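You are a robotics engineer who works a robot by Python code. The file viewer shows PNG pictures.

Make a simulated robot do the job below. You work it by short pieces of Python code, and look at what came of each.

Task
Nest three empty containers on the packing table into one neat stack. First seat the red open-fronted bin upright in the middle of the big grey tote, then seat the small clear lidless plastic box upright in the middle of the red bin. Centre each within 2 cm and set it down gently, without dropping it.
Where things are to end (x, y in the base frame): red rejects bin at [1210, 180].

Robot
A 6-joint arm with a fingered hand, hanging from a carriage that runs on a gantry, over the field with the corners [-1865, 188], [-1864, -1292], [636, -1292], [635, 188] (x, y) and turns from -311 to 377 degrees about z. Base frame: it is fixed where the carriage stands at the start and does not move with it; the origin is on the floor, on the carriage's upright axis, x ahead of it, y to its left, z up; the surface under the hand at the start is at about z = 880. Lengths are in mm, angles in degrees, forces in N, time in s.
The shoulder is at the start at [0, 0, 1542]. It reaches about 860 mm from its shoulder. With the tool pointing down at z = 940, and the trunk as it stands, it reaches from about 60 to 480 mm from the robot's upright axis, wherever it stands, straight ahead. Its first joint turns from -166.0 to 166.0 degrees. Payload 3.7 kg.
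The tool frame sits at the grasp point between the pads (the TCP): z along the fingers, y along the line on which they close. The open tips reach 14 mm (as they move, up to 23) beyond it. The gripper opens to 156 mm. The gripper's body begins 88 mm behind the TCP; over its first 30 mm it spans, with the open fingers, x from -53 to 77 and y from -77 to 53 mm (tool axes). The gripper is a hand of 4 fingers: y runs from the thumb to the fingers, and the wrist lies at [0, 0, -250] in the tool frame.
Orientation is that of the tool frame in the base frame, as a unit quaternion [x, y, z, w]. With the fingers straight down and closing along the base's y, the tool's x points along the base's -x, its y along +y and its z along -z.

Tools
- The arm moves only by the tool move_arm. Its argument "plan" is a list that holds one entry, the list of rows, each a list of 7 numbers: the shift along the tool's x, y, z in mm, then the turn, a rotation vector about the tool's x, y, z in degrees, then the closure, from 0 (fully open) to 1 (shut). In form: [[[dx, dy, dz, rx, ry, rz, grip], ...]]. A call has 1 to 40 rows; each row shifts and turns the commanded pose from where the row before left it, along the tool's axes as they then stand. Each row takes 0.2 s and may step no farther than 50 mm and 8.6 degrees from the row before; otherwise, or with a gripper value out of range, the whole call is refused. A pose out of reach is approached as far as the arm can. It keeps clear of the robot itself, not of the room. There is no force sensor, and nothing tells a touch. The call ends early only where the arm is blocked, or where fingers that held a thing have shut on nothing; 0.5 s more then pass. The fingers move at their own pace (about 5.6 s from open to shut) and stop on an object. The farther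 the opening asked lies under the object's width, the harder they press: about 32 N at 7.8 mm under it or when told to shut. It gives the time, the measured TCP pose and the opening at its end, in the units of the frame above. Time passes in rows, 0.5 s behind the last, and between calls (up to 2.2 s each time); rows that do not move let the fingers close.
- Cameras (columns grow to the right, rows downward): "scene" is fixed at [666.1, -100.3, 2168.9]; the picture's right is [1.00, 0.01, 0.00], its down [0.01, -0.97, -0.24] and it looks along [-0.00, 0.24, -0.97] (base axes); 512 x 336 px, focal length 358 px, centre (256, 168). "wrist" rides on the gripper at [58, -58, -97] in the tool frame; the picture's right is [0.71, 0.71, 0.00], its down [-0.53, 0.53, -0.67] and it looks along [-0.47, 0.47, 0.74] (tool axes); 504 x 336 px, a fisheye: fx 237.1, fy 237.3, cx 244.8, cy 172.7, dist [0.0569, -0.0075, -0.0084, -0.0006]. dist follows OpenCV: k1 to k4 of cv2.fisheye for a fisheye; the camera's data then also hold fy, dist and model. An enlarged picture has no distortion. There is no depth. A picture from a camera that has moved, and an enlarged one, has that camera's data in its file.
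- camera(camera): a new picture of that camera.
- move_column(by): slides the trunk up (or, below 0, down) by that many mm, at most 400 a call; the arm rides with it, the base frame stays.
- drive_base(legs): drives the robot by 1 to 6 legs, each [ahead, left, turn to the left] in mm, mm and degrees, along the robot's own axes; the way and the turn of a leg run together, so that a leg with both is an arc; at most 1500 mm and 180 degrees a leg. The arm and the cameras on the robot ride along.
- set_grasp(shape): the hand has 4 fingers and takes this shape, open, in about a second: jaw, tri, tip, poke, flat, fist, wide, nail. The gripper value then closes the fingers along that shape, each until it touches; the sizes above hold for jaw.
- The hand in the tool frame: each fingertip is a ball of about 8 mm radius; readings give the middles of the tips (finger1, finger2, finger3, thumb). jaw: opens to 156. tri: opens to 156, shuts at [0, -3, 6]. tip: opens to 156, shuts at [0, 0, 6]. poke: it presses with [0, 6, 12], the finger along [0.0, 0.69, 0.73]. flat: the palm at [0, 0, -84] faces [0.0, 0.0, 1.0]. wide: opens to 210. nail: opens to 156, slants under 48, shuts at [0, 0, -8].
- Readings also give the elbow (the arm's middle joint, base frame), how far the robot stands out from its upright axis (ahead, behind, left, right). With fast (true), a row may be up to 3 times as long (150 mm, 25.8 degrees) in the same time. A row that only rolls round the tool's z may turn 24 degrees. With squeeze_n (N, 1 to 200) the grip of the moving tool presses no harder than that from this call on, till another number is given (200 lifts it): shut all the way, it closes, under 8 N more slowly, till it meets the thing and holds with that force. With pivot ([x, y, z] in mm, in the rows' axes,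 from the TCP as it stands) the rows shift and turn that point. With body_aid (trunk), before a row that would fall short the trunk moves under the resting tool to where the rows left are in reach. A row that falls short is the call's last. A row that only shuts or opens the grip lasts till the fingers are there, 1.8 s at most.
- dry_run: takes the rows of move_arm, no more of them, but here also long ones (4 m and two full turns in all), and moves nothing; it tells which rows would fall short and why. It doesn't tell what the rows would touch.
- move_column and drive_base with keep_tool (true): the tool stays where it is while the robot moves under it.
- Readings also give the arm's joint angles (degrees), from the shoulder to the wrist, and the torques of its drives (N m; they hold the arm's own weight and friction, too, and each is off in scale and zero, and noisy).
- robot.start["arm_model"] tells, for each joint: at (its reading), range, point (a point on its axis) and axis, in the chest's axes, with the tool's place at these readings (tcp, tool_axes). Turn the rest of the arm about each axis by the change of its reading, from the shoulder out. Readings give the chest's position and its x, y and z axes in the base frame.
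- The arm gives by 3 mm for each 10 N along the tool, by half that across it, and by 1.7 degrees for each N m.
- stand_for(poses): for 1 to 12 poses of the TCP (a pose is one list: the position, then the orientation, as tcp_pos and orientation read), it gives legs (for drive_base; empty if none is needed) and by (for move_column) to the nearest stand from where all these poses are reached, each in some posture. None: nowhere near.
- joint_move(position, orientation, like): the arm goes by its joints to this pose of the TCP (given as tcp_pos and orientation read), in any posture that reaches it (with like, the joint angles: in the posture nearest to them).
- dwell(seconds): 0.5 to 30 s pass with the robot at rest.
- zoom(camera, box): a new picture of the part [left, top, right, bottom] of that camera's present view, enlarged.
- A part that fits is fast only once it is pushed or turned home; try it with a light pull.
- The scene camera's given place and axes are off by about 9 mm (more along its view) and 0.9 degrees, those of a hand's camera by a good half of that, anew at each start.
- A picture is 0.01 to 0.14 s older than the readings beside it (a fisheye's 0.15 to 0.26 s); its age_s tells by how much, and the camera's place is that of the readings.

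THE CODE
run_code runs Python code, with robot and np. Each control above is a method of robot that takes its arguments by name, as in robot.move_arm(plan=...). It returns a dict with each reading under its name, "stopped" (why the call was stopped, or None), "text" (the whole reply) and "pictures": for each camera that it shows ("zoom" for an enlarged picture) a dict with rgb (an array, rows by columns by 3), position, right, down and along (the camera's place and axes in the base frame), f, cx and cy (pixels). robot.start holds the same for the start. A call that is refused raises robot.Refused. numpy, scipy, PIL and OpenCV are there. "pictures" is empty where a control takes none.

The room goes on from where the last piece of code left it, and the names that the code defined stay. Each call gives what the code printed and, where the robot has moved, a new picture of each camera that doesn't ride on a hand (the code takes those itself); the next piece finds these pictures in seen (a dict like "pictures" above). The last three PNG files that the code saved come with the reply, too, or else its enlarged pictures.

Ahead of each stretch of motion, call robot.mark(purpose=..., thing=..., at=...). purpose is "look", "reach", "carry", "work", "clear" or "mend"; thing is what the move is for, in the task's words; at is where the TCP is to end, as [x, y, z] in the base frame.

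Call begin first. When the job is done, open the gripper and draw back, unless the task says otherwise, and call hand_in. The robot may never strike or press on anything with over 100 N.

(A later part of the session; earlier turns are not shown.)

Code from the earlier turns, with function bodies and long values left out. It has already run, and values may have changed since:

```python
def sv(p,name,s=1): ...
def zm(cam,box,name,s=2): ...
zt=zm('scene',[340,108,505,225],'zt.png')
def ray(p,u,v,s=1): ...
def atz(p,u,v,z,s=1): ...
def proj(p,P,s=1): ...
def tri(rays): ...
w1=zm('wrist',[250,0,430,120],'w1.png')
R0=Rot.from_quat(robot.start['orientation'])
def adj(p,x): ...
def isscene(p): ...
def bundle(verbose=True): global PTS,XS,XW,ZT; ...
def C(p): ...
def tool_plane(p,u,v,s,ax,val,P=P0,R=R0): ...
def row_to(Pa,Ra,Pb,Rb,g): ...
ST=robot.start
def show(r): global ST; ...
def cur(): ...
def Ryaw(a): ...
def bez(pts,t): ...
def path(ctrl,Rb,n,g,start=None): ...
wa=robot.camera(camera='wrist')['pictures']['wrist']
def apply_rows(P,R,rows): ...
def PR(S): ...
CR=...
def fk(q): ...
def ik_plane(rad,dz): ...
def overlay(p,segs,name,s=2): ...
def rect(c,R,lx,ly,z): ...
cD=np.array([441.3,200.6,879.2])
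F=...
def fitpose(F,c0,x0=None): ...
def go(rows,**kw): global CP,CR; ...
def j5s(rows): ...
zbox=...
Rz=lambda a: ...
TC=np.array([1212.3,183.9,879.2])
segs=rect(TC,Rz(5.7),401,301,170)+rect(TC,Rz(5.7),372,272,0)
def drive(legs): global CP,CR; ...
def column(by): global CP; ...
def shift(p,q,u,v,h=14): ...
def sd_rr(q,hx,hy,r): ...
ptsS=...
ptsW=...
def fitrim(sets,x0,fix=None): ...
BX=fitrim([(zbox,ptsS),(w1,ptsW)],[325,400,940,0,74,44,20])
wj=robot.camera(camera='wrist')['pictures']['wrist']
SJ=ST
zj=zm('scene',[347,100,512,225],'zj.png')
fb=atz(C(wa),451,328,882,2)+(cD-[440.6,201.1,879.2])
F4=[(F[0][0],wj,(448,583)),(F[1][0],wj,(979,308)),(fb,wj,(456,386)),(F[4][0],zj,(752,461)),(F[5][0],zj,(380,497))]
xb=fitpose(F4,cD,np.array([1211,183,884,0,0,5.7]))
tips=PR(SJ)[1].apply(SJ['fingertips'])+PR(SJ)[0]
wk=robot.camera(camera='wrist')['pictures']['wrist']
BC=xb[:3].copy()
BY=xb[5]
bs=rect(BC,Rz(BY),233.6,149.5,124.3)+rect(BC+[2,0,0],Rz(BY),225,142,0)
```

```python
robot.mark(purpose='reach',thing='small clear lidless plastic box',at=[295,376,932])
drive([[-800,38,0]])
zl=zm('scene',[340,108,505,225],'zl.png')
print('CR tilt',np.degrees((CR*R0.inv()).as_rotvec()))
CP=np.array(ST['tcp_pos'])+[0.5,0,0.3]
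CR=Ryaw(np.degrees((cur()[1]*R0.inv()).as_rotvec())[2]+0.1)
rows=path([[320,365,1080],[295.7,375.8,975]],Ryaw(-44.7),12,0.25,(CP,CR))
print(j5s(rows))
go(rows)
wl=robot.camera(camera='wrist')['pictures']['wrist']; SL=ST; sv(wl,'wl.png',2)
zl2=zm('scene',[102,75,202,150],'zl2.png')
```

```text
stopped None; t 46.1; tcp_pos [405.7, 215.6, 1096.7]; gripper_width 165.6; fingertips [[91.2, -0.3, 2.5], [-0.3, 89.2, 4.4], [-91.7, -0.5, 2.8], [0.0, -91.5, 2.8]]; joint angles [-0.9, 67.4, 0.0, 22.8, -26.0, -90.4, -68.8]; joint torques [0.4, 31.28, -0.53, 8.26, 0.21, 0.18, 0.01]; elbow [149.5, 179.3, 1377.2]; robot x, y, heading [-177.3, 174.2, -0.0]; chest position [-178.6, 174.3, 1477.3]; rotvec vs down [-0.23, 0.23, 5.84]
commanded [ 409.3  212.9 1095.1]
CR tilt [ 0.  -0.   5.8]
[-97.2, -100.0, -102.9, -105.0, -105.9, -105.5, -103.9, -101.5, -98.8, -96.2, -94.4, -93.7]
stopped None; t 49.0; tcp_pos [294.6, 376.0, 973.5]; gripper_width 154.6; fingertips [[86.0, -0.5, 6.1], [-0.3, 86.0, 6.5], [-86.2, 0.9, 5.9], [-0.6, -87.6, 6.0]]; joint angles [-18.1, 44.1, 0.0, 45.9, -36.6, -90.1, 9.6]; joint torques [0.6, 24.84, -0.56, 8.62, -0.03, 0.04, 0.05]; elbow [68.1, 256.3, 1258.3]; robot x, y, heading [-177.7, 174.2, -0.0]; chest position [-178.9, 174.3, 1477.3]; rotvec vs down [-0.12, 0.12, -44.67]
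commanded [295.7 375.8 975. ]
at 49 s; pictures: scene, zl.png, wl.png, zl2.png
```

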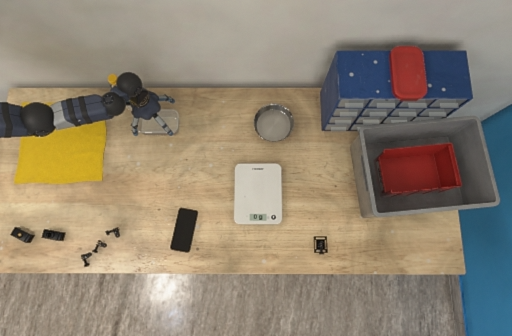

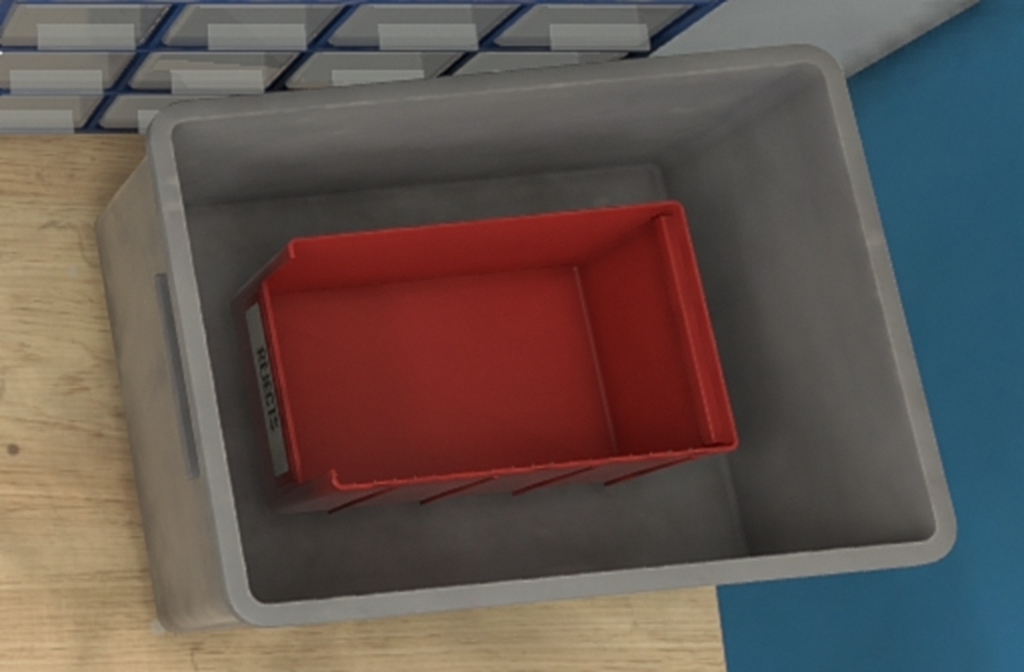

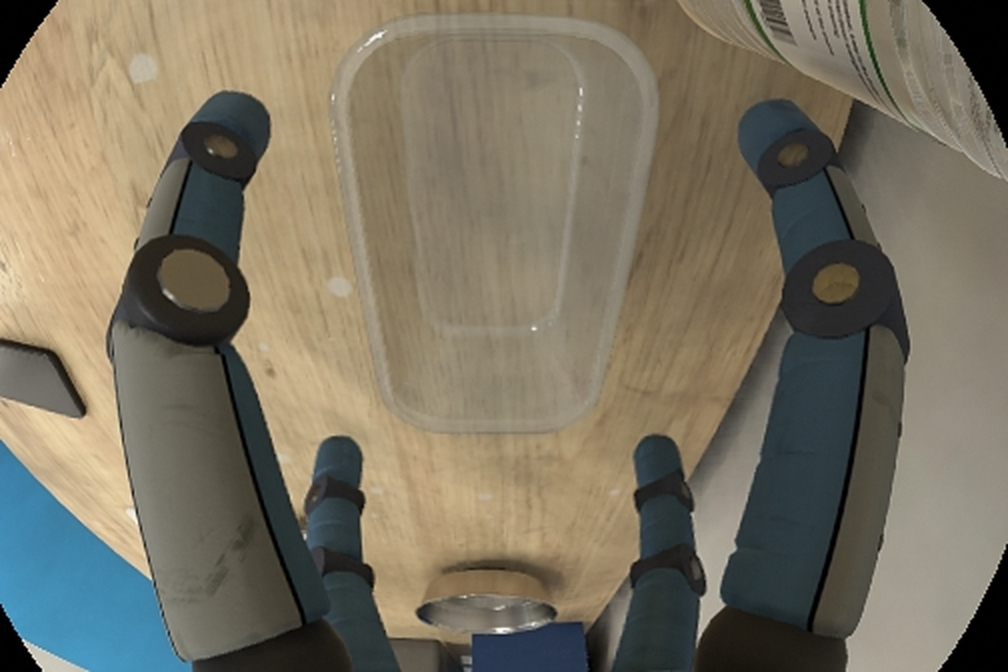

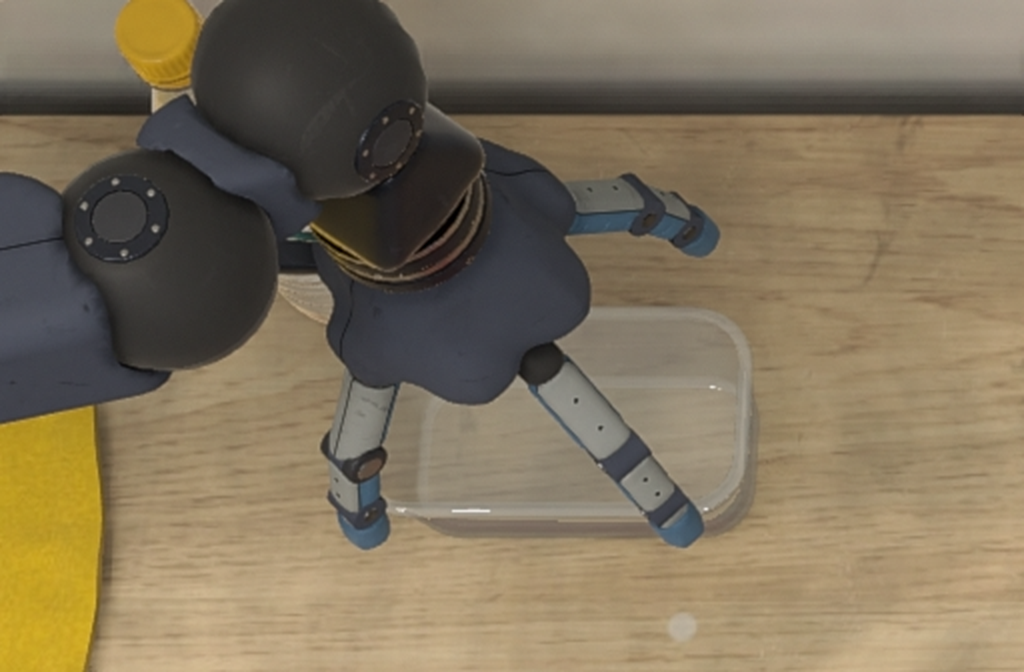

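```python
ptsL=[(470,13),(560,17),(620,31),(650,65),(659,105),(648,180),(625,290),(602,390),(585,420),(550,432),(490,433),(430,431),(398,418),(380,392),(356,280),(336,160),(331,105),(343,58),(375,28),(415,15)]
x1=fitrim([(wl,ptsL),(zbox,ptsS),(w1,ptsW)],BX)
x2=fitrim([(wl,ptsL),(w1,ptsW)],BX)
x3=fitrim([(wl,ptsL)],BX[:4],x1[4:])
print('tips',PR(SL)[1].apply(SL['fingertips'])+PR(SL)[0])
c=[atz(C(zt),*q,1008.5,2) for q in [(335,490),(740,450),(680,200),(288,239)]];print('bin rim in tote',c,np.mean(c,0))
```

```text
[296.5 372.9 943.1   0.2  80.1  44.5  25.7] rms 1.154948393631399
[295.7 372.4 945.1   0.2  79.   43.6  25.8] rms 0.748356315743285
[297.4 371.8 942.   -0.2] rms 0.4146665911985559
tips [[233.1 436.1 967.5]
 [355.3 436.9 966.8]
 [356.5 316.  967.5]
 [233.4 313.3 967.7]]
bin rim in tote [array([1103.7,   97.1, 1008.5]), array([1336.7,  120.7, 1008.5]), array([1321.1,  270.2, 1008.5]), array([1088.9,  245.9, 1008.5])] [1212.6  183.5 1008.5]
at 49 s; pictures: none, as the robot has not moved
```

```python
robot.mark(purpose='reach',thing='small clear lidless plastic box',at=[296,373,937])
rows=path([[297,372.7,958],[297,372.7,938]],Ryaw(-45),6,0.25,(CP,CR))
rows+=[[0,0,0,0,0,0,1.0]]*2
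go(rows,squeeze_n=14)
wm=robot.camera(camera='wrist')['pictures']['wrist']; SM=ST; sv(wm,'wm.png',2)
zm2=zm('scene',[102,75,202,150],'zm2.png')
print('tips',PR(SM)[1].apply(SM['fingertips'])+PR(SM)[0])
```

```text
stopped None; t 53.2; tcp_pos [296.4, 372.9, 937.1]; gripper_width 118.7; fingertips [[65.2, 3.4, 6.9], [4.0, 64.2, 7.8], [-63.0, -2.6, 7.2], [0.3, -70.9, 6.8]]; joint angles [-22.3, 43.0, 0.0, 40.1, -1.4, -83.5, -20.9]; joint torques [-0.09, 25.19, -0.72, 9.05, 0.18, 0.22, -0.02]; elbow [60.5, 269.4, 1254.3]; robot x, y, heading [-177.7, 174.2, -0.0]; chest position [-179.0, 174.3, 1476.8]; rotvec vs down [-0.24, 0.35, -45.18]
commanded [297.  372.7 938. ]
tips [[252.8 421.5 930.4]
 [339.1 421.  928.9]
 [338.9 326.4 929.7]
 [245.9 323.1 930.7]]
at 53 s; pictures: scene, wm.png, zm2.png
```

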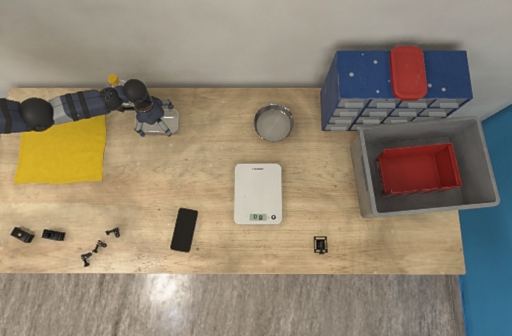

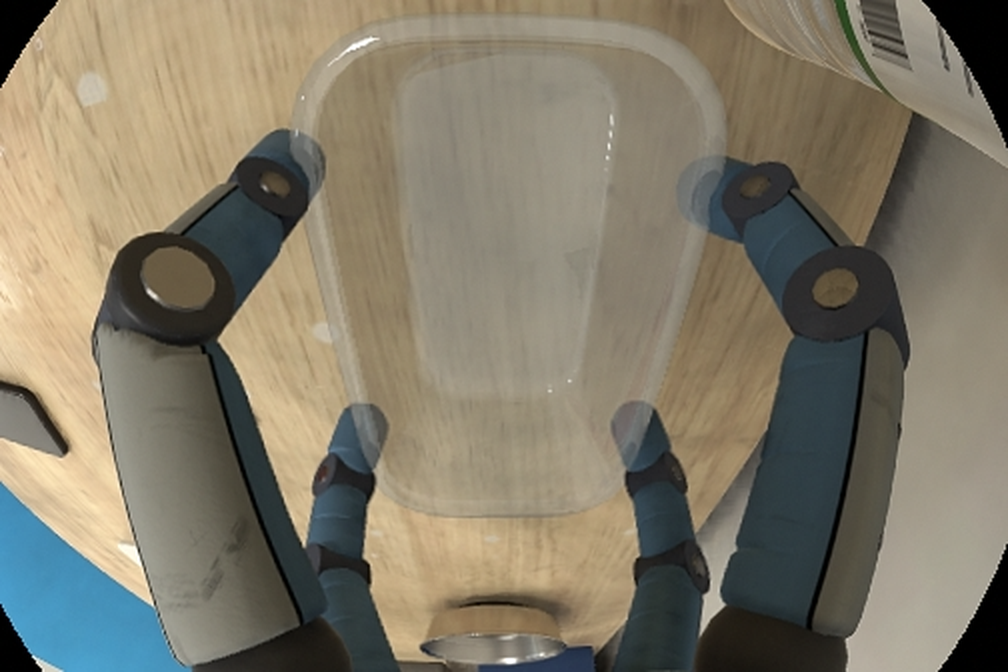

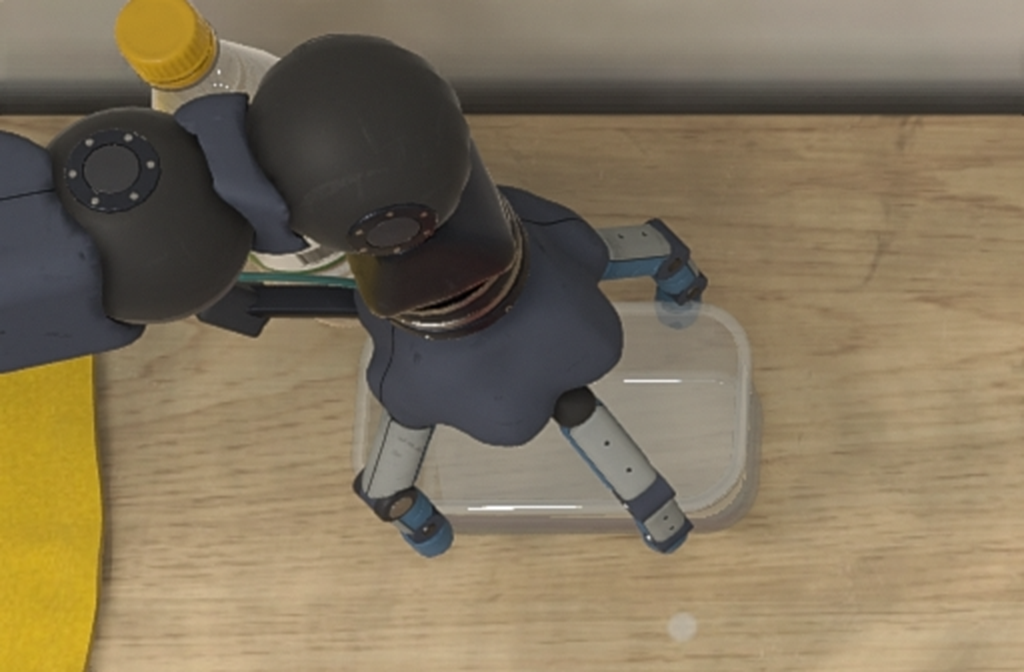

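```python
robot.mark(purpose='carry',thing='small clear lidless plastic box',at=[1213,184,945])
rows=path([[297,372.7,1030],[365,310,1110],[404,186,1140]],Ryaw(-39.4),16,1.0,(CP,CR))
js=j5s(rows);print(js)
if min(js)>-114.5:
    go(rows)
    wn=robot.camera(camera='wrist')['pictures']['wrist']; SN=ST; sv(wn,'wn.png',2)
    zn=zm('scene',[120,110,220,185],'zn.png')
```

```text
[-84.9, -87.1, -90.2, -93.8, -97.5, -101.0, -104.1, -106.5, -108.1, -108.9, -109.0, -108.4, -107.6, -106.6, -105.8, -105.5]
stopped None; t 57.0; tcp_pos [403.4, 188.5, 1138.7]; gripper_width 119.0; fingertips [[65.2, 3.4, 6.9], [3.4, 64.3, 7.4], [-64.7, -3.1, 6.8], [0.3, -70.9, 6.8]]; joint angles [-6.4, 75.2, 0.0, 14.6, 44.8, -89.7, -88.8]; joint torques [0.34, 31.2, -0.56, 8.88, 0.24, 0.18, 0.05]; elbow [158.2, 214.8, 1426.9]; robot x, y, heading [-177.7, 174.2, -0.0]; chest position [-179.0, 174.3, 1477.1]; rotvec vs down [-0.23, 0.0, -39.41]
commanded [ 404.  186. 1140.]
at 57 s; pictures: scene, wn.png, zn.png
```

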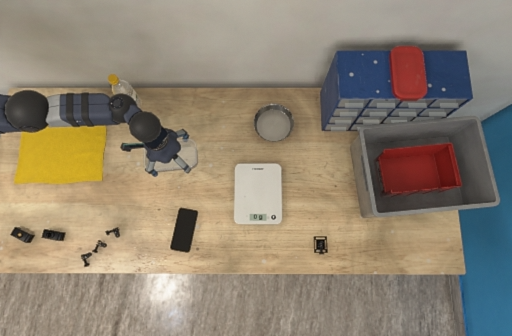

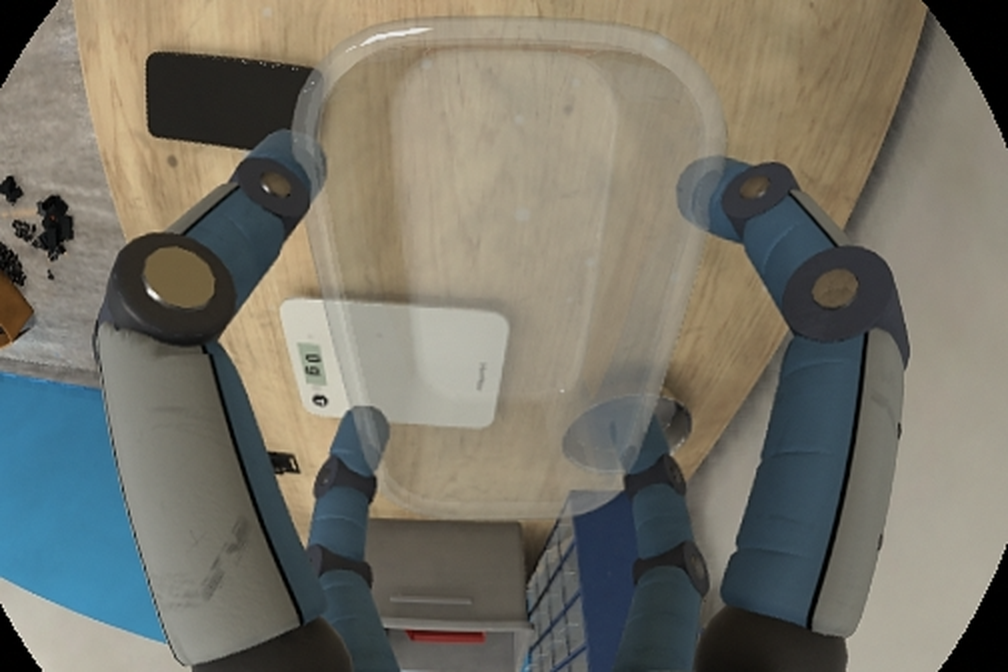

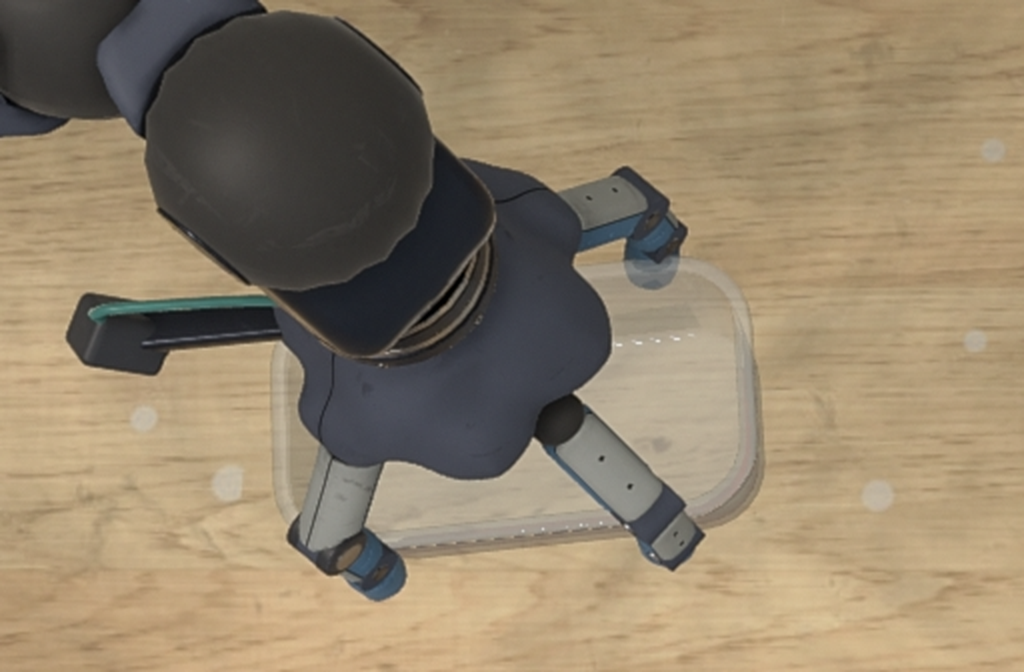

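```python
robot.mark(purpose='carry',thing='small clear lidless plastic box',at=[1213,184,945])
r=drive([[808,-4,0]])
wo=robot.camera(camera='wrist')['pictures']['wrist']; SO=ST
overlay(wo,segs+bs,'o1.png')
woz=zm('wrist',[130,0,370,260],'woz.png')
```

```text
stopped None; t 61.8; tcp_pos [1205.5, 189.4, 1137.7]; gripper_width 119.0; fingertips [[65.2, 3.4, 6.9], [3.0, 63.8, 6.6], [-64.7, -3.1, 6.8], [0.3, -70.9, 6.8]]; joint angles [-6.3, 75.1, 0.0, 14.6, 44.4, -89.7, -88.4]; joint torques [0.63, 31.64, -0.31, 8.49, 0.12, 0.14, 0.07]; elbow [956.6, 214.5, 1420.3]; robot x, y, heading [622.0, 171.6, 0.2]; chest position [620.0, 174.2, 1478.1]; rotvec vs down [-0.23, 0.0, -39.41]
commanded [1203.7  185.4 1140. ]
at 62 s; pictures: scene, o1.png, woz.png
```

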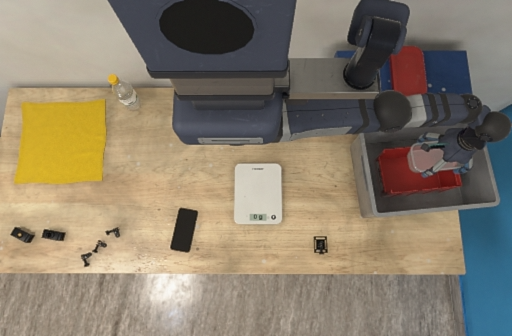

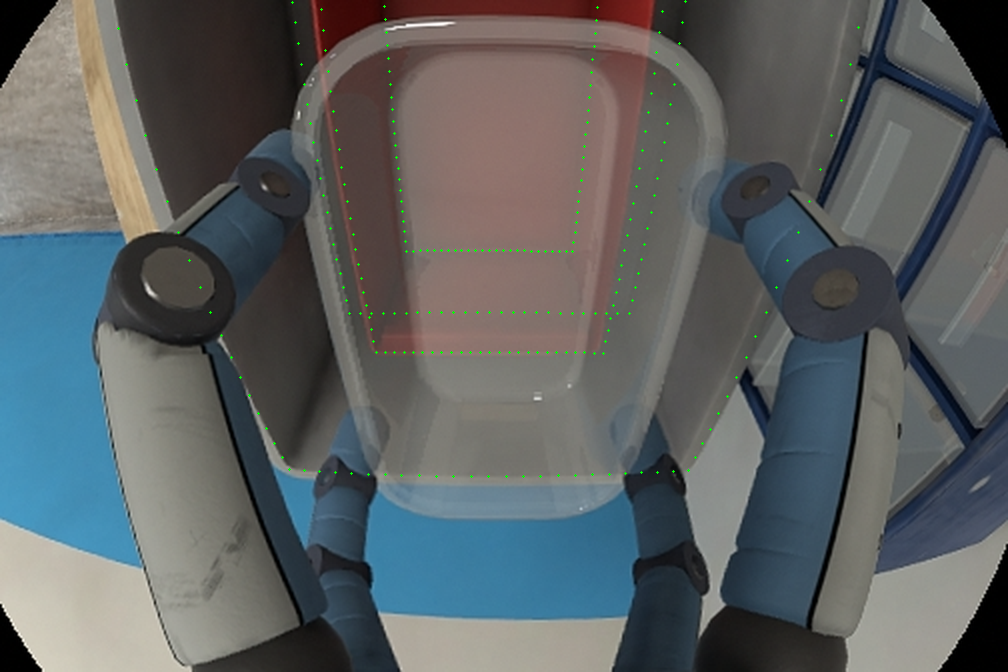

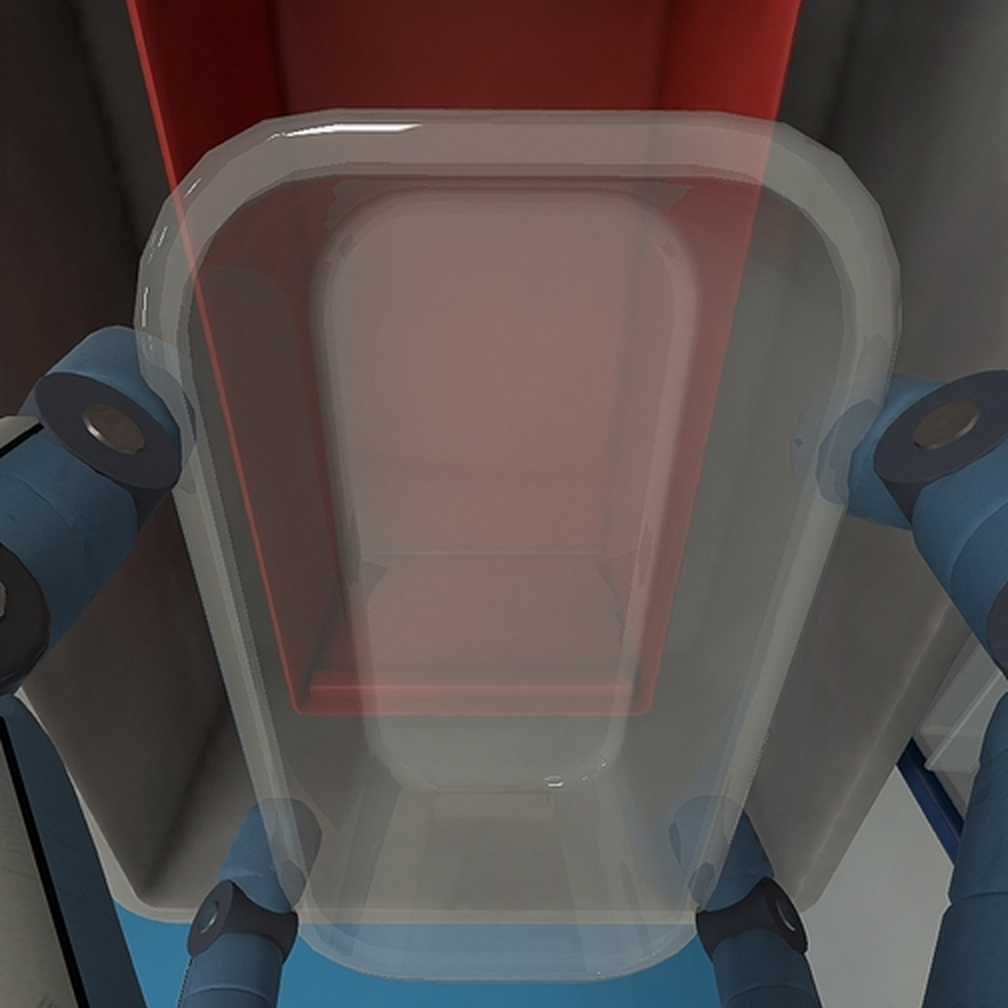

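```python
robot.mark(purpose='carry',thing='small clear lidless plastic box',at=[1213,184,945])
column(-158)
wp=robot.camera(camera='wrist')['pictures']['wrist']; SP=ST
overlay(wp,bs,'o1.png'); sv(wp,'wp.png',2)
zp=zm('scene',[360,125,490,210],'zp.png')
```

```text
stopped None; t 64.6; tcp_pos [1205.7, 188.8, 981.4]; gripper_width 119.0; fingertips [[65.2, 3.4, 6.9], [3.0, 63.8, 6.6], [-64.7, -3.1, 6.8], [0.3, -70.9, 6.8]]; joint angles [-6.3, 75.1, 0.0, 14.7, 44.4, -89.7, -88.5]; joint torques [0.82, 31.41, -0.45, 8.94, 0.0, 0.22, 0.06]; elbow [956.7, 214.0, 1267.3]; robot x, y, heading [622.1, 171.6, 0.2]; chest position [621.1, 174.0, 1320.6]; rotvec vs down [-0.23, 0.0, -39.41]
commanded [1203.7  185.4  982.5]
at 65 s; pictures: scene, o1.png, wp.png, zp.png
```

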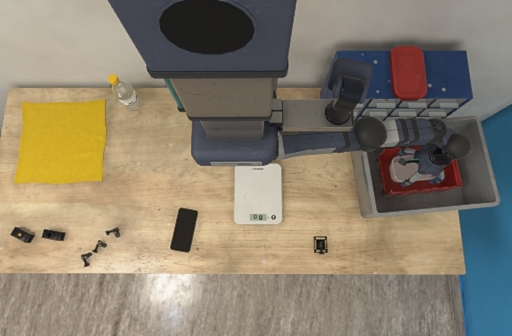

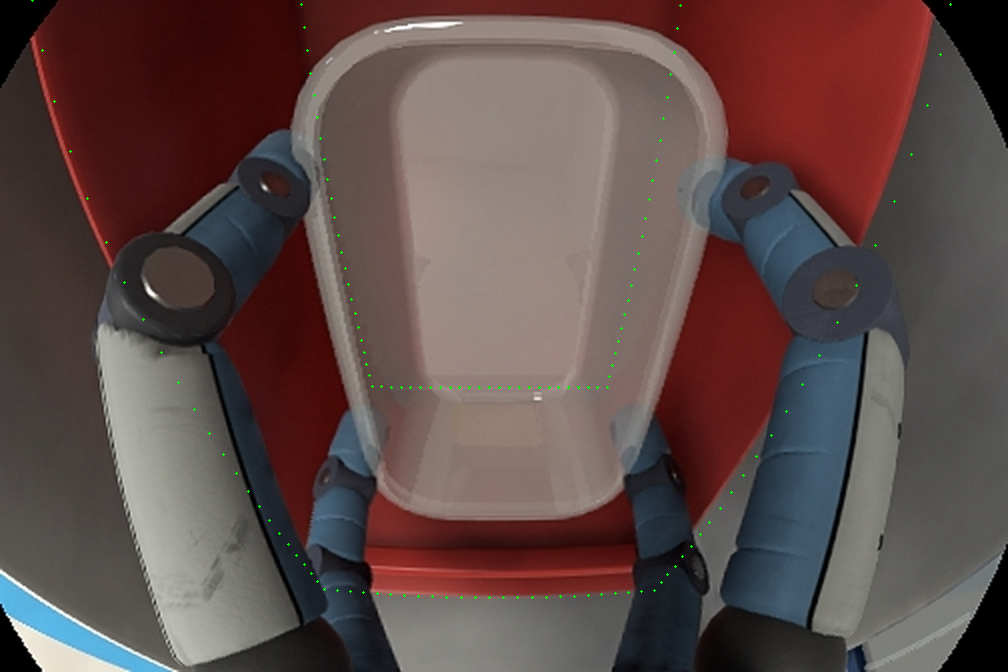

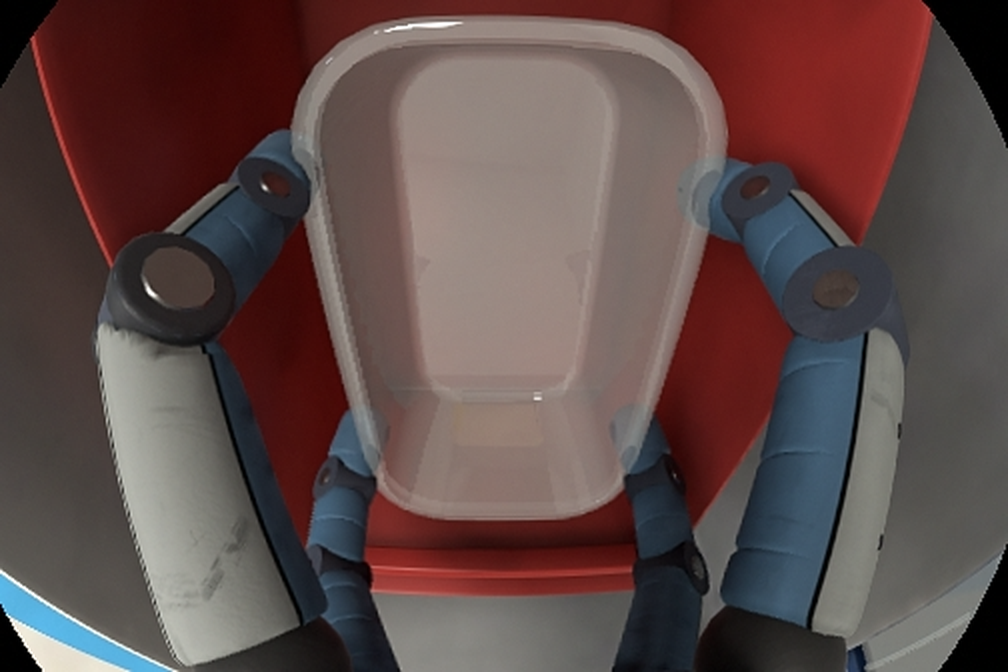

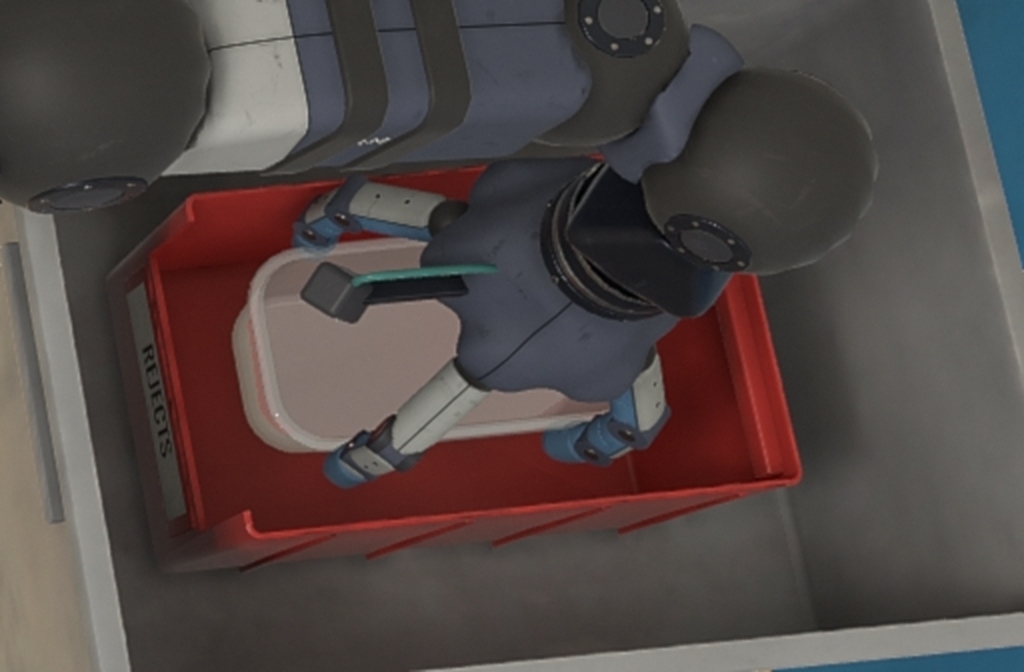

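```python
P,R=PR(SP)
loc=lambda X:Rz(-5.6).apply(X-P)
for h in (1007,1009):
    print(h,'-y',[loc(atz(C(wp),*q,h,2)) for q in [(31,40),(60,150),(108,266)]])
    print(h,'+y',[loc(atz(C(wp),*q,h,2)) for q in [(933,18),(905,140),(868,248),(765,430),(697,525)]])
    print(h,'back',[loc(atz(C(wp),*q,h,2)) for q in [(380,594),(500,597),(625,593)]])
print('floor edges',[loc(atz(C(wp),*q,887,2)) for q in [(298,10),(301,60),(676,10)]])
print('model centre',loc(BC),'tips',loc(R.apply(SP['fingertips'])+P))
ptsP=[(480,15),(600,20),(680,42),(718,88),(728,135),(690,290),(660,395),(615,495),(575,516),(500,520),(430,517),(392,498),(345,385),(318,275),(293,115),(315,62),(365,27)]
xx=fitrim([(wp,ptsP)],[1206,190,987,5.6],x1[4:]);print('box',loc(xx[:3]))
```

```text
1007 -y [array([-93.8, -82.6,  25.6]), array([-71.8, -83. ,  25.6]), array([-45.6, -82.9,  25.6])]
1007 +y [array([-96.3,  68.3,  25.6]), array([-73. ,  69.3,  25.6]), array([-50. ,  70.7,  25.6]), array([ 6.4, 69.2, 25.6]), array([60.2, 67.9, 25.6])]
1007 back [array([128.1, -53.8,  25.6]), array([127. ,   0.5,  25.6]), array([128.8,  57.8,  25.6])]
1009 -y [array([-93.6, -80.3,  27.6]), array([-72.2, -80.7,  27.6]), array([-46.8, -80.6,  27.6])]
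1009 +y [array([-96. ,  66.2,  27.6]), array([-73.4,  67.1,  27.6]), array([-51. ,  68.5,  27.6]), array([ 3.7, 67. , 27.6]), array([55.9, 65.8, 27.6])]
1009 back [array([121.9, -52.4,  27.6]), array([120.8,   0.3,  27.6]), array([122.6,  56. ,  27.6])]
floor edges [array([-83. , -75.8, -94.4]), array([-63.3, -77.3, -94.4]), array([-82.9,  64.5, -94.4])]
model centre [  6.6  -4.2 -97.3] tips [[-43.7  48.5  -7. ]
 [ 43.   47.2  -6.8]
 [ 43.5 -48.   -6.7]
 [-50.4 -49.9  -6.5]]
[1205.5  188.6  990.8    6.2] rms 1.3607002693679875
box [-0.2 -0.2  9.4]
at 65 s; pictures: none, as the robot has not moved
```

```python
CP=np.array(ST['tcp_pos'],float)
d=Rz(5.6).apply([7.5,-5.8,0])
robot.mark(purpose='carry',thing='small clear lidless plastic box',at=[1213.5,184,944])
rows=path([CP+d+[0,0,-5],CP+d+[0,0,-25],CP+d+[0,0,-37.3]],CR,11,1.0,(CP,CR))
go(rows)
wq=robot.camera(camera='wrist')['pictures']['wrist']; SQ=ST; sv(wq,'wq.png',2)
zq=zm('scene',[360,125,490,210],'zq.png')
print([shift(wp,wq,*q) for q in [(400,500),(610,495),(330,60),(690,60),(420,70)]])
```

```text
stopped None; t 67.3; tcp_pos [1213.8, 183.7, 942.7]; gripper_width 118.8; fingertips [[65.2, 3.4, 6.9], [3.1, 64.8, 7.0], [-65.3, -2.4, 6.6], [0.3, -70.9, 6.8]]; joint angles [-2.8, 69.4, 0.0, 19.5, 16.7, -89.0, -64.3]; joint torques [0.87, 28.6, -0.62, 8.08, 0.07, 0.06, 0.05]; elbow [951.7, 192.4, 1236.4]; robot x, y, heading [622.1, 171.6, 0.2]; chest position [621.3, 174.0, 1320.6]; rotvec vs down [-0.23, 0.0, -39.37]
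commanded [1213.7  183.8  944.1]
[(0.0, 0.0, 0.97), (0.0, -0.5, 0.99), (-2.0, 2.0, 0.98), (0.0, 0.0, 1.0), (-8.0, 7.5, 0.97)]
at 67 s; pictures: scene, wq.png, zq.png
```

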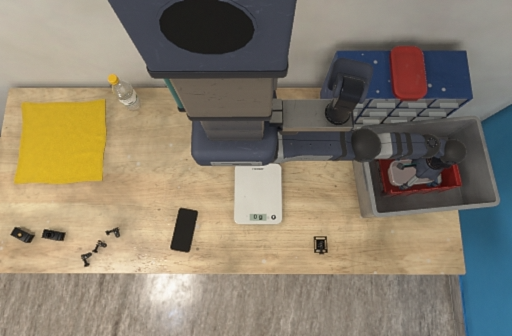

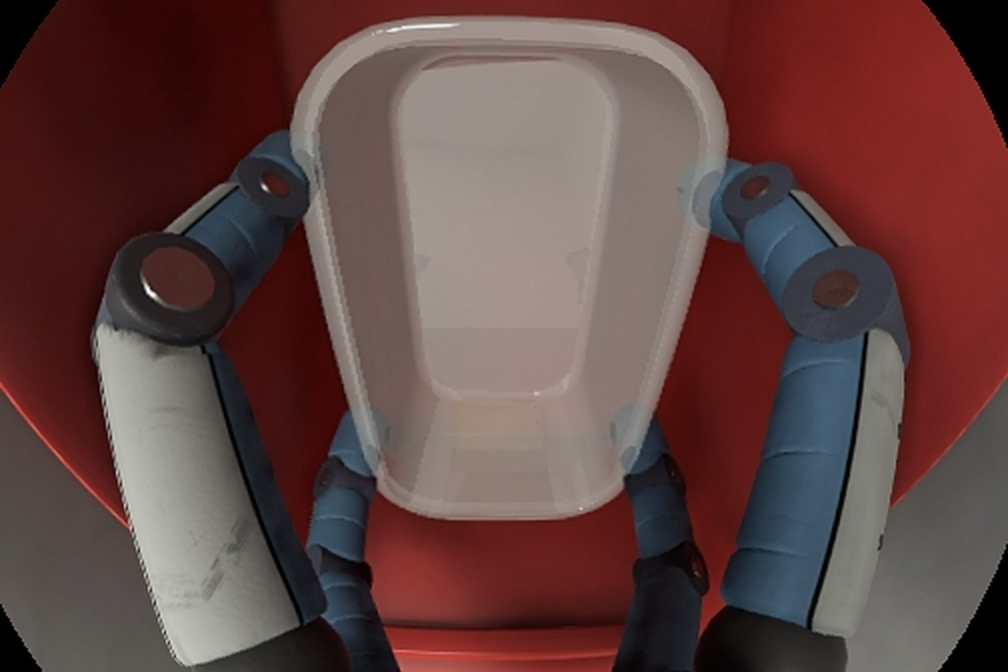

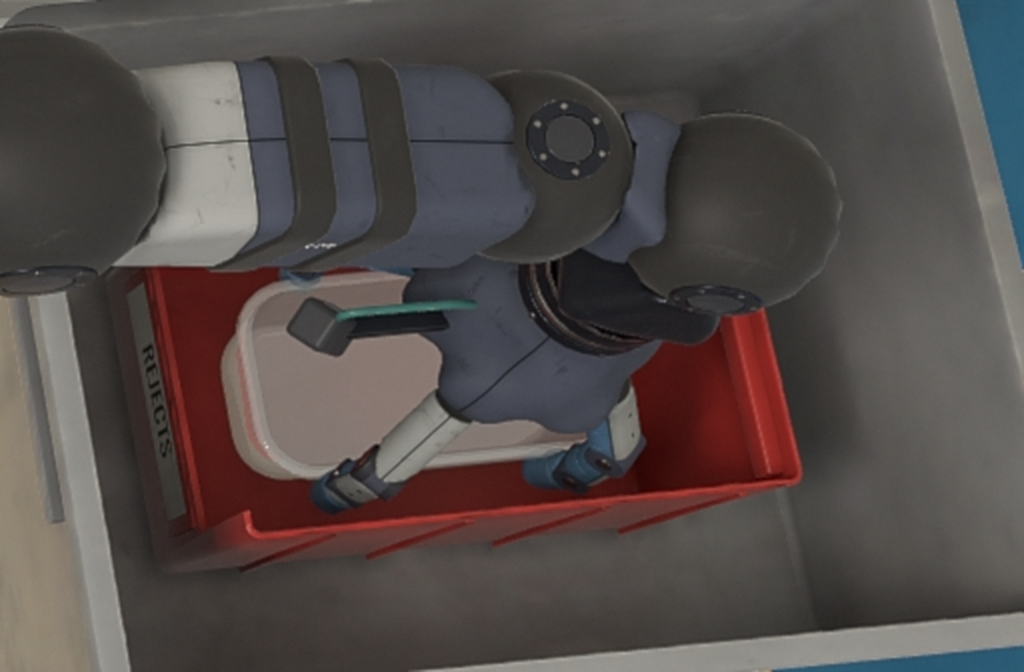

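```python
robot.mark(purpose='carry',thing='small clear lidless plastic box',at=[1213.5,184,941])
go([[0,0,1.1,0,0,0,1.0]]*2)
wr=robot.camera(camera='wrist')['pictures']['wrist']; SR=ST; sv(wr,'wr.png',2)
print([shift(wq,wr,*q) for q in [(400,500),(610,495),(330,60),(690,60),(272,184),(755,187),(60,455),(950,455)]])
```

```text
stopped None; t 68.2; tcp_pos [1212.9, 183.0, 943.7]; gripper_width 118.7; fingertips [[64.7, 2.8, 7.2], [2.7, 65.5, 7.0], [-65.3, -2.4, 6.6], [0.3, -70.9, 6.8]]; joint angles [-2.6, 69.7, 0.0, 18.6, 14.6, -88.6, -62.5]; joint torques [0.52, 26.73, -0.49, 6.02, 0.11, 0.09, 0.12]; elbow [950.5, 193.3, 1234.1]; robot x, y, heading [622.1, 171.6, 0.2]; chest position [621.8, 174.3, 1320.5]; rotvec vs down [-0.47, 0.12, -39.37]
commanded [1213.7  183.8  941.9]
[(0.0, 0.0, 1.0), (-0.5, 0.0, 1.0), (0.0, 0.0, 1.0), (1.5, 1.5, 1.0), (-1.0, 0.0, 0.99), (-0.5, 0.0, 0.98), (-10.0, -3.0, 1.0), (8.0, -1.0, 0.99)]
at 68 s; pictures: scene, wr.png
```

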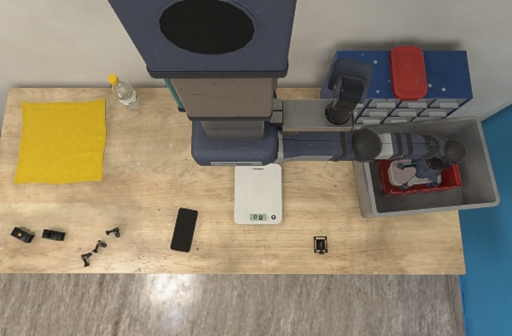

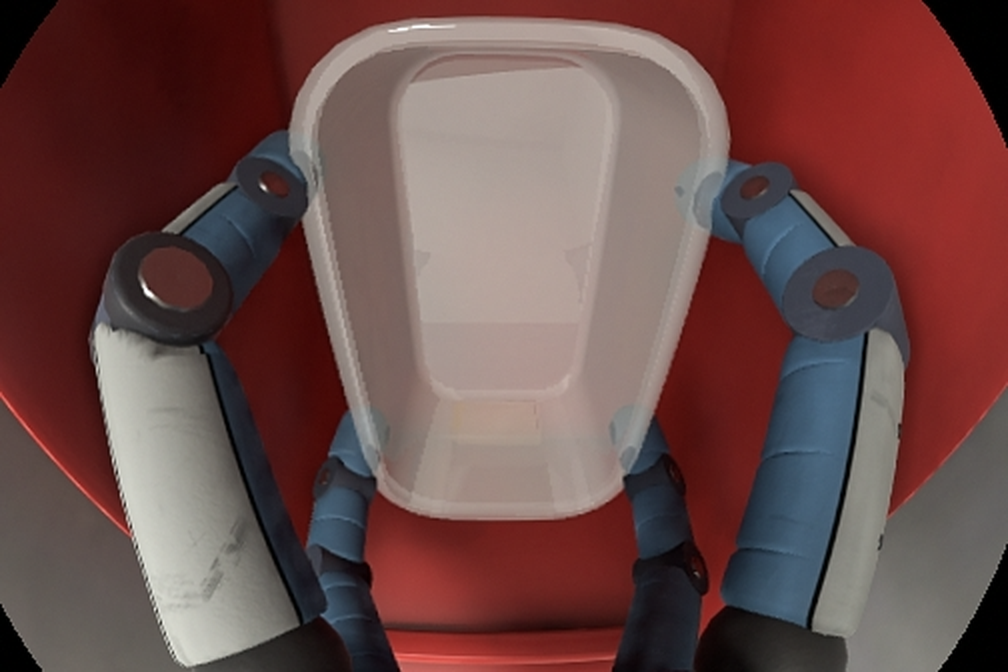

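```python
robot.mark(purpose='clear',thing='small clear lidless plastic box',at=[1213,184,1160])
go([[0,0,0,0,0,0,0.31]])
ws=robot.camera(camera='wrist')['pictures']['wrist']; SS=ST; sv(ws,'ws.png',2)
P,R=PR(SS);print(Rz(-5.6).apply(R.apply(SS['fingertips'])))
```

```text
stopped None; t 69.8; tcp_pos [1213.8, 184.1, 941.1]; gripper_width 144.6; fingertips [[79.4, -0.4, 5.5], [-0.5, 80.6, 5.8], [-80.0, 0.4, 6.0], [0.4, -81.1, 6.1]]; joint angles [-2.6, 68.6, 0.0, 20.6, 14.8, -89.1, -62.6]; joint torques [0.67, 30.54, -0.4, 8.12, 0.12, 0.1, 0.04]; elbow [951.4, 192.5, 1232.0]; robot x, y, heading [622.1, 171.6, 0.2]; chest position [621.3, 174.3, 1320.5]; rotvec vs down [-0.23, -0.12, -39.37]
commanded [1213.7  183.8  941.9]
[[-56.5  55.8  -5.8]
 [ 57.3  56.6  -6. ]
 [ 56.9 -56.3  -5.7]
 [-57.6 -57.1  -5.9]]
at 70 s; pictures: scene, ws.png
```

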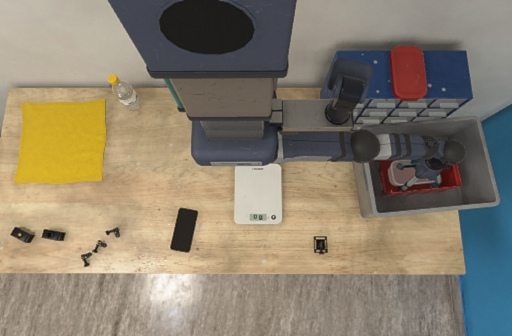

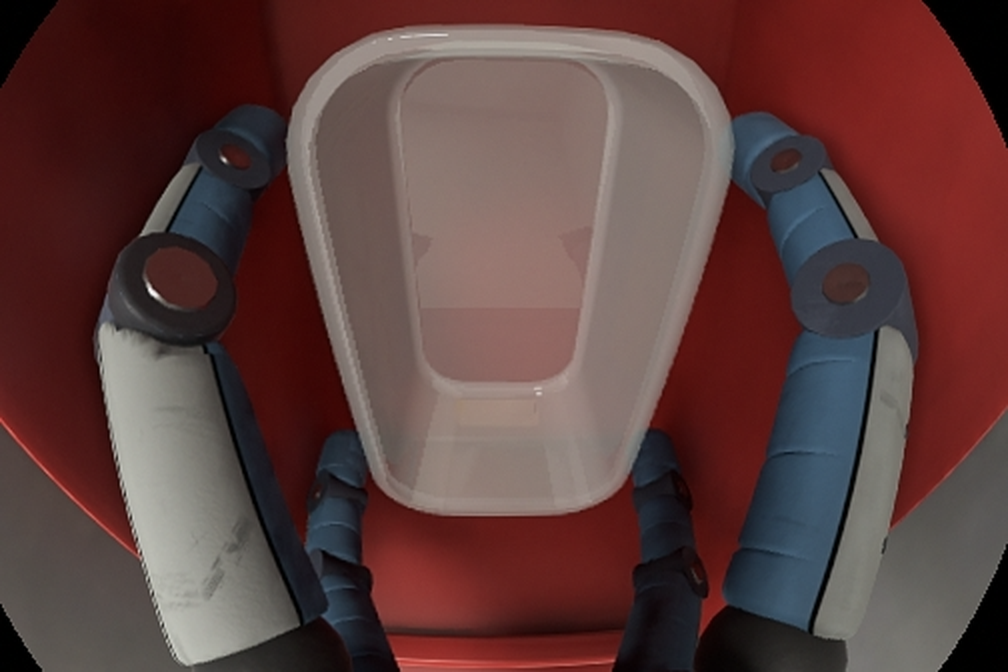

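```python
robot.mark(purpose='clear',thing='small clear lidless plastic box',at=[1213,184,1200])
column(260)
wt=robot.camera(camera='wrist')['pictures']['wrist']; STT=ST
wtz=zm('wrist',[150,0,345,190],'wtz.png')
zt2=zm('scene',[340,108,505,225],'zt2.png')
zt3=zm('scene',[372,135,468,200],'zt3.png')
```

```text
stopped None; t 73.5; tcp_pos [1212.3, 183.6, 1200.3]; gripper_width 144.6; fingertips [[79.4, -0.4, 5.5], [-0.5, 80.6, 5.8], [-80.0, 0.4, 6.0], [0.2, -80.5, 6.4]]; joint angles [-2.8, 68.8, 0.0, 20.3, 16.1, -89.1, -63.8]; joint torques [0.61, 31.45, -0.64, 9.1, 0.25, 0.05, 0.0]; elbow [950.0, 192.2, 1488.7]; robot x, y, heading [622.1, 171.6, 0.2]; chest position [621.1, 173.3, 1579.4]; rotvec vs down [-0.23, 0.0, -39.26]
commanded [1213.7  183.8 1200.8]
at 74 s; pictures: scene, wtz.png, zt2.png, zt3.png
```

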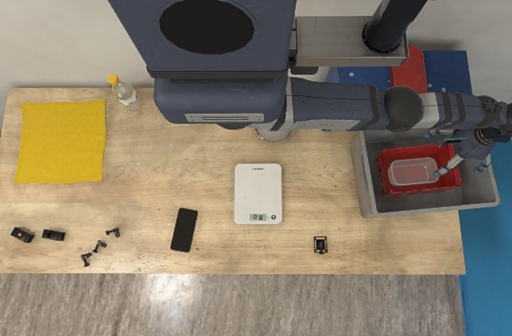

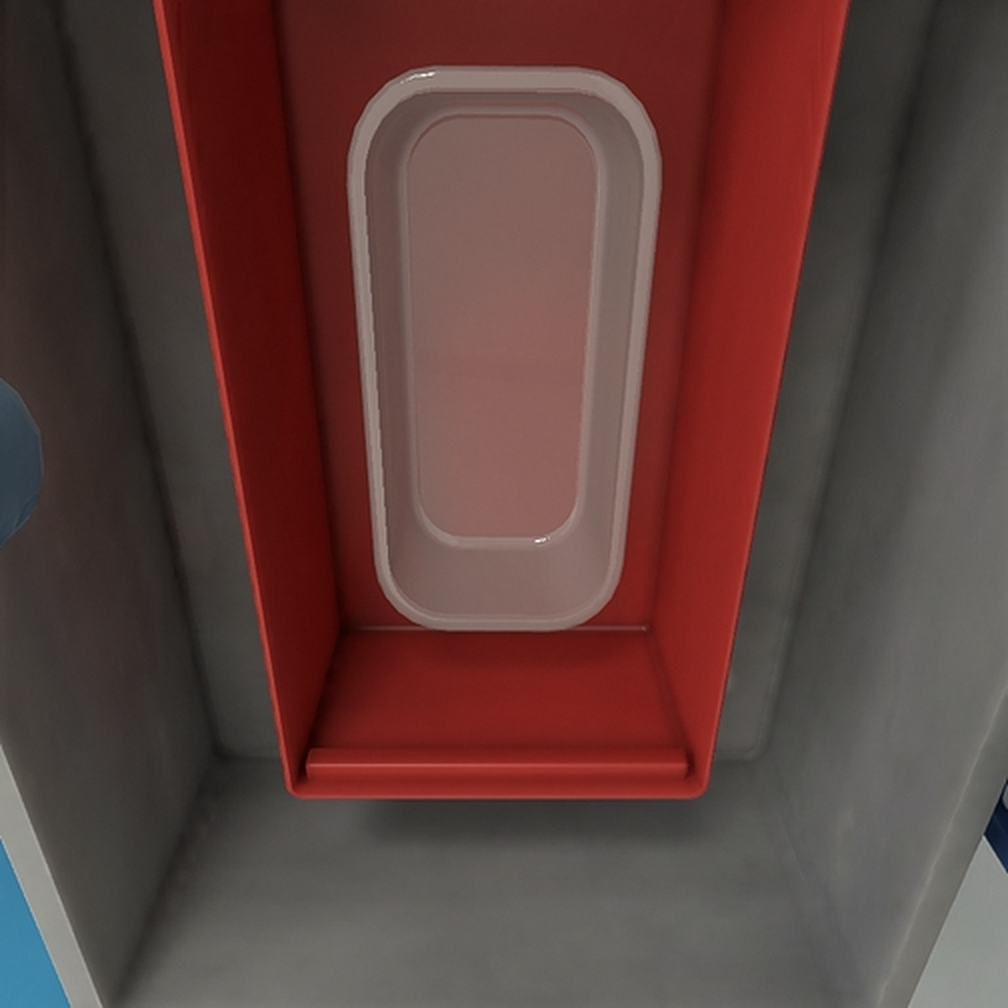

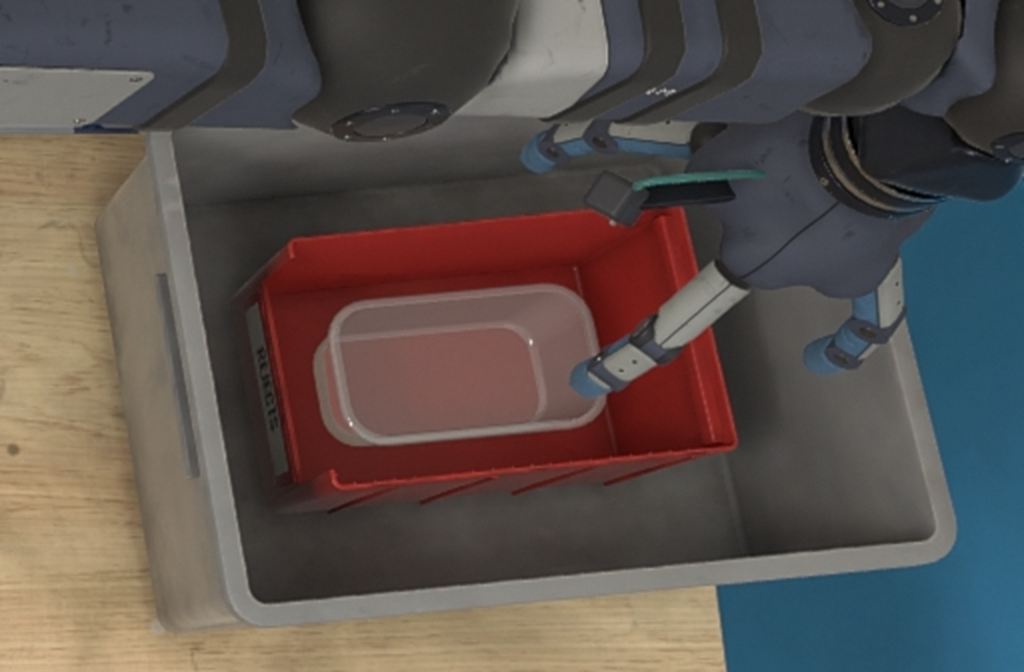

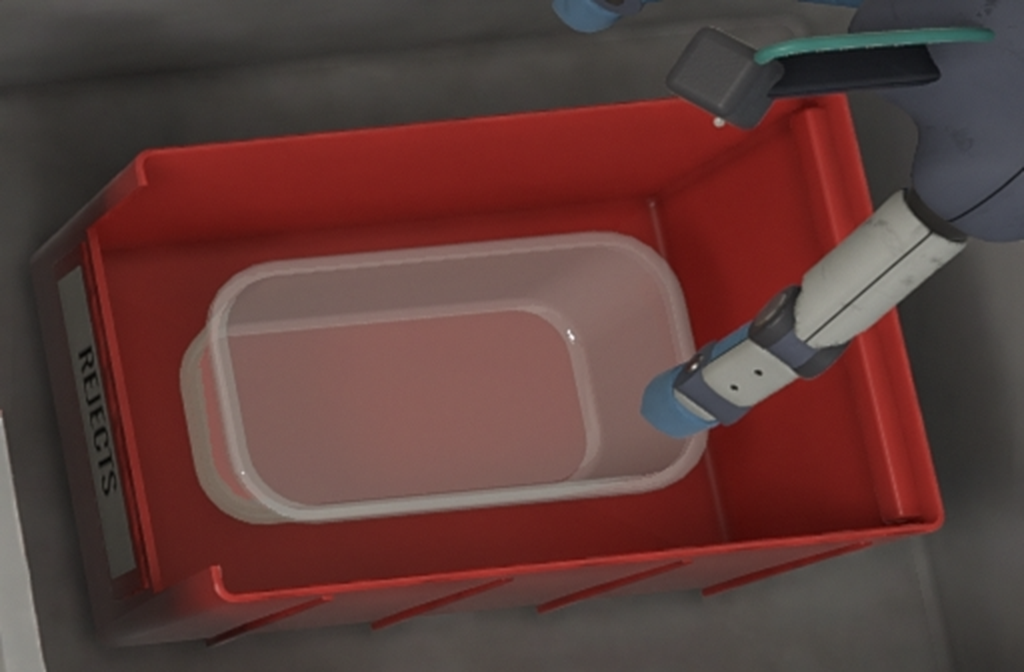

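```python
pS=[(280,260),(420,246),(580,232),(640,242),(678,283),(692,340),(706,450),(685,480),(640,494),(480,510),(330,523),(270,508),(232,470),(218,400),(206,325),(225,283)]
pW=[(430,66),(500,65),(580,66),(632,90),(661,160),(648,350),(624,570),(600,613),(550,631),(450,631),(400,612),(376,565),(360,350),(347,170),(372,96)]
xf=fitrim([(zt3,pS),(wtz,pW)],[1213,184,950,5.6,80,44.5,26])
c=np.mean([atz(C(zt3),*q,1008.5,2) for q in [(222,603),(946,531),(843,87),(135,152)]],0)
print('bin',c,'box-bin',xf[:2]-c[:2],'bin-tote',c[:2]-TC[:2])
print('tote shift px',[shift(zt,zt2,*q) for q in [(250,600),(935,540)]])
```

```text
[1216.2  185.   944.     5.5   82.    45.9   27.2] rms 0.9456052329213724
bin [1212.9  182.7 1008.5] box-bin [3.3 2.3] bin-tote [ 0.6 -1.2]
tote shift px [(0.0, 0.0, 1.0), (0.0, 0.0, 1.0)]
at 74 s; pictures: none, as the robot has not moved
```

Request:
hand_in()

```text
Handed in.
```

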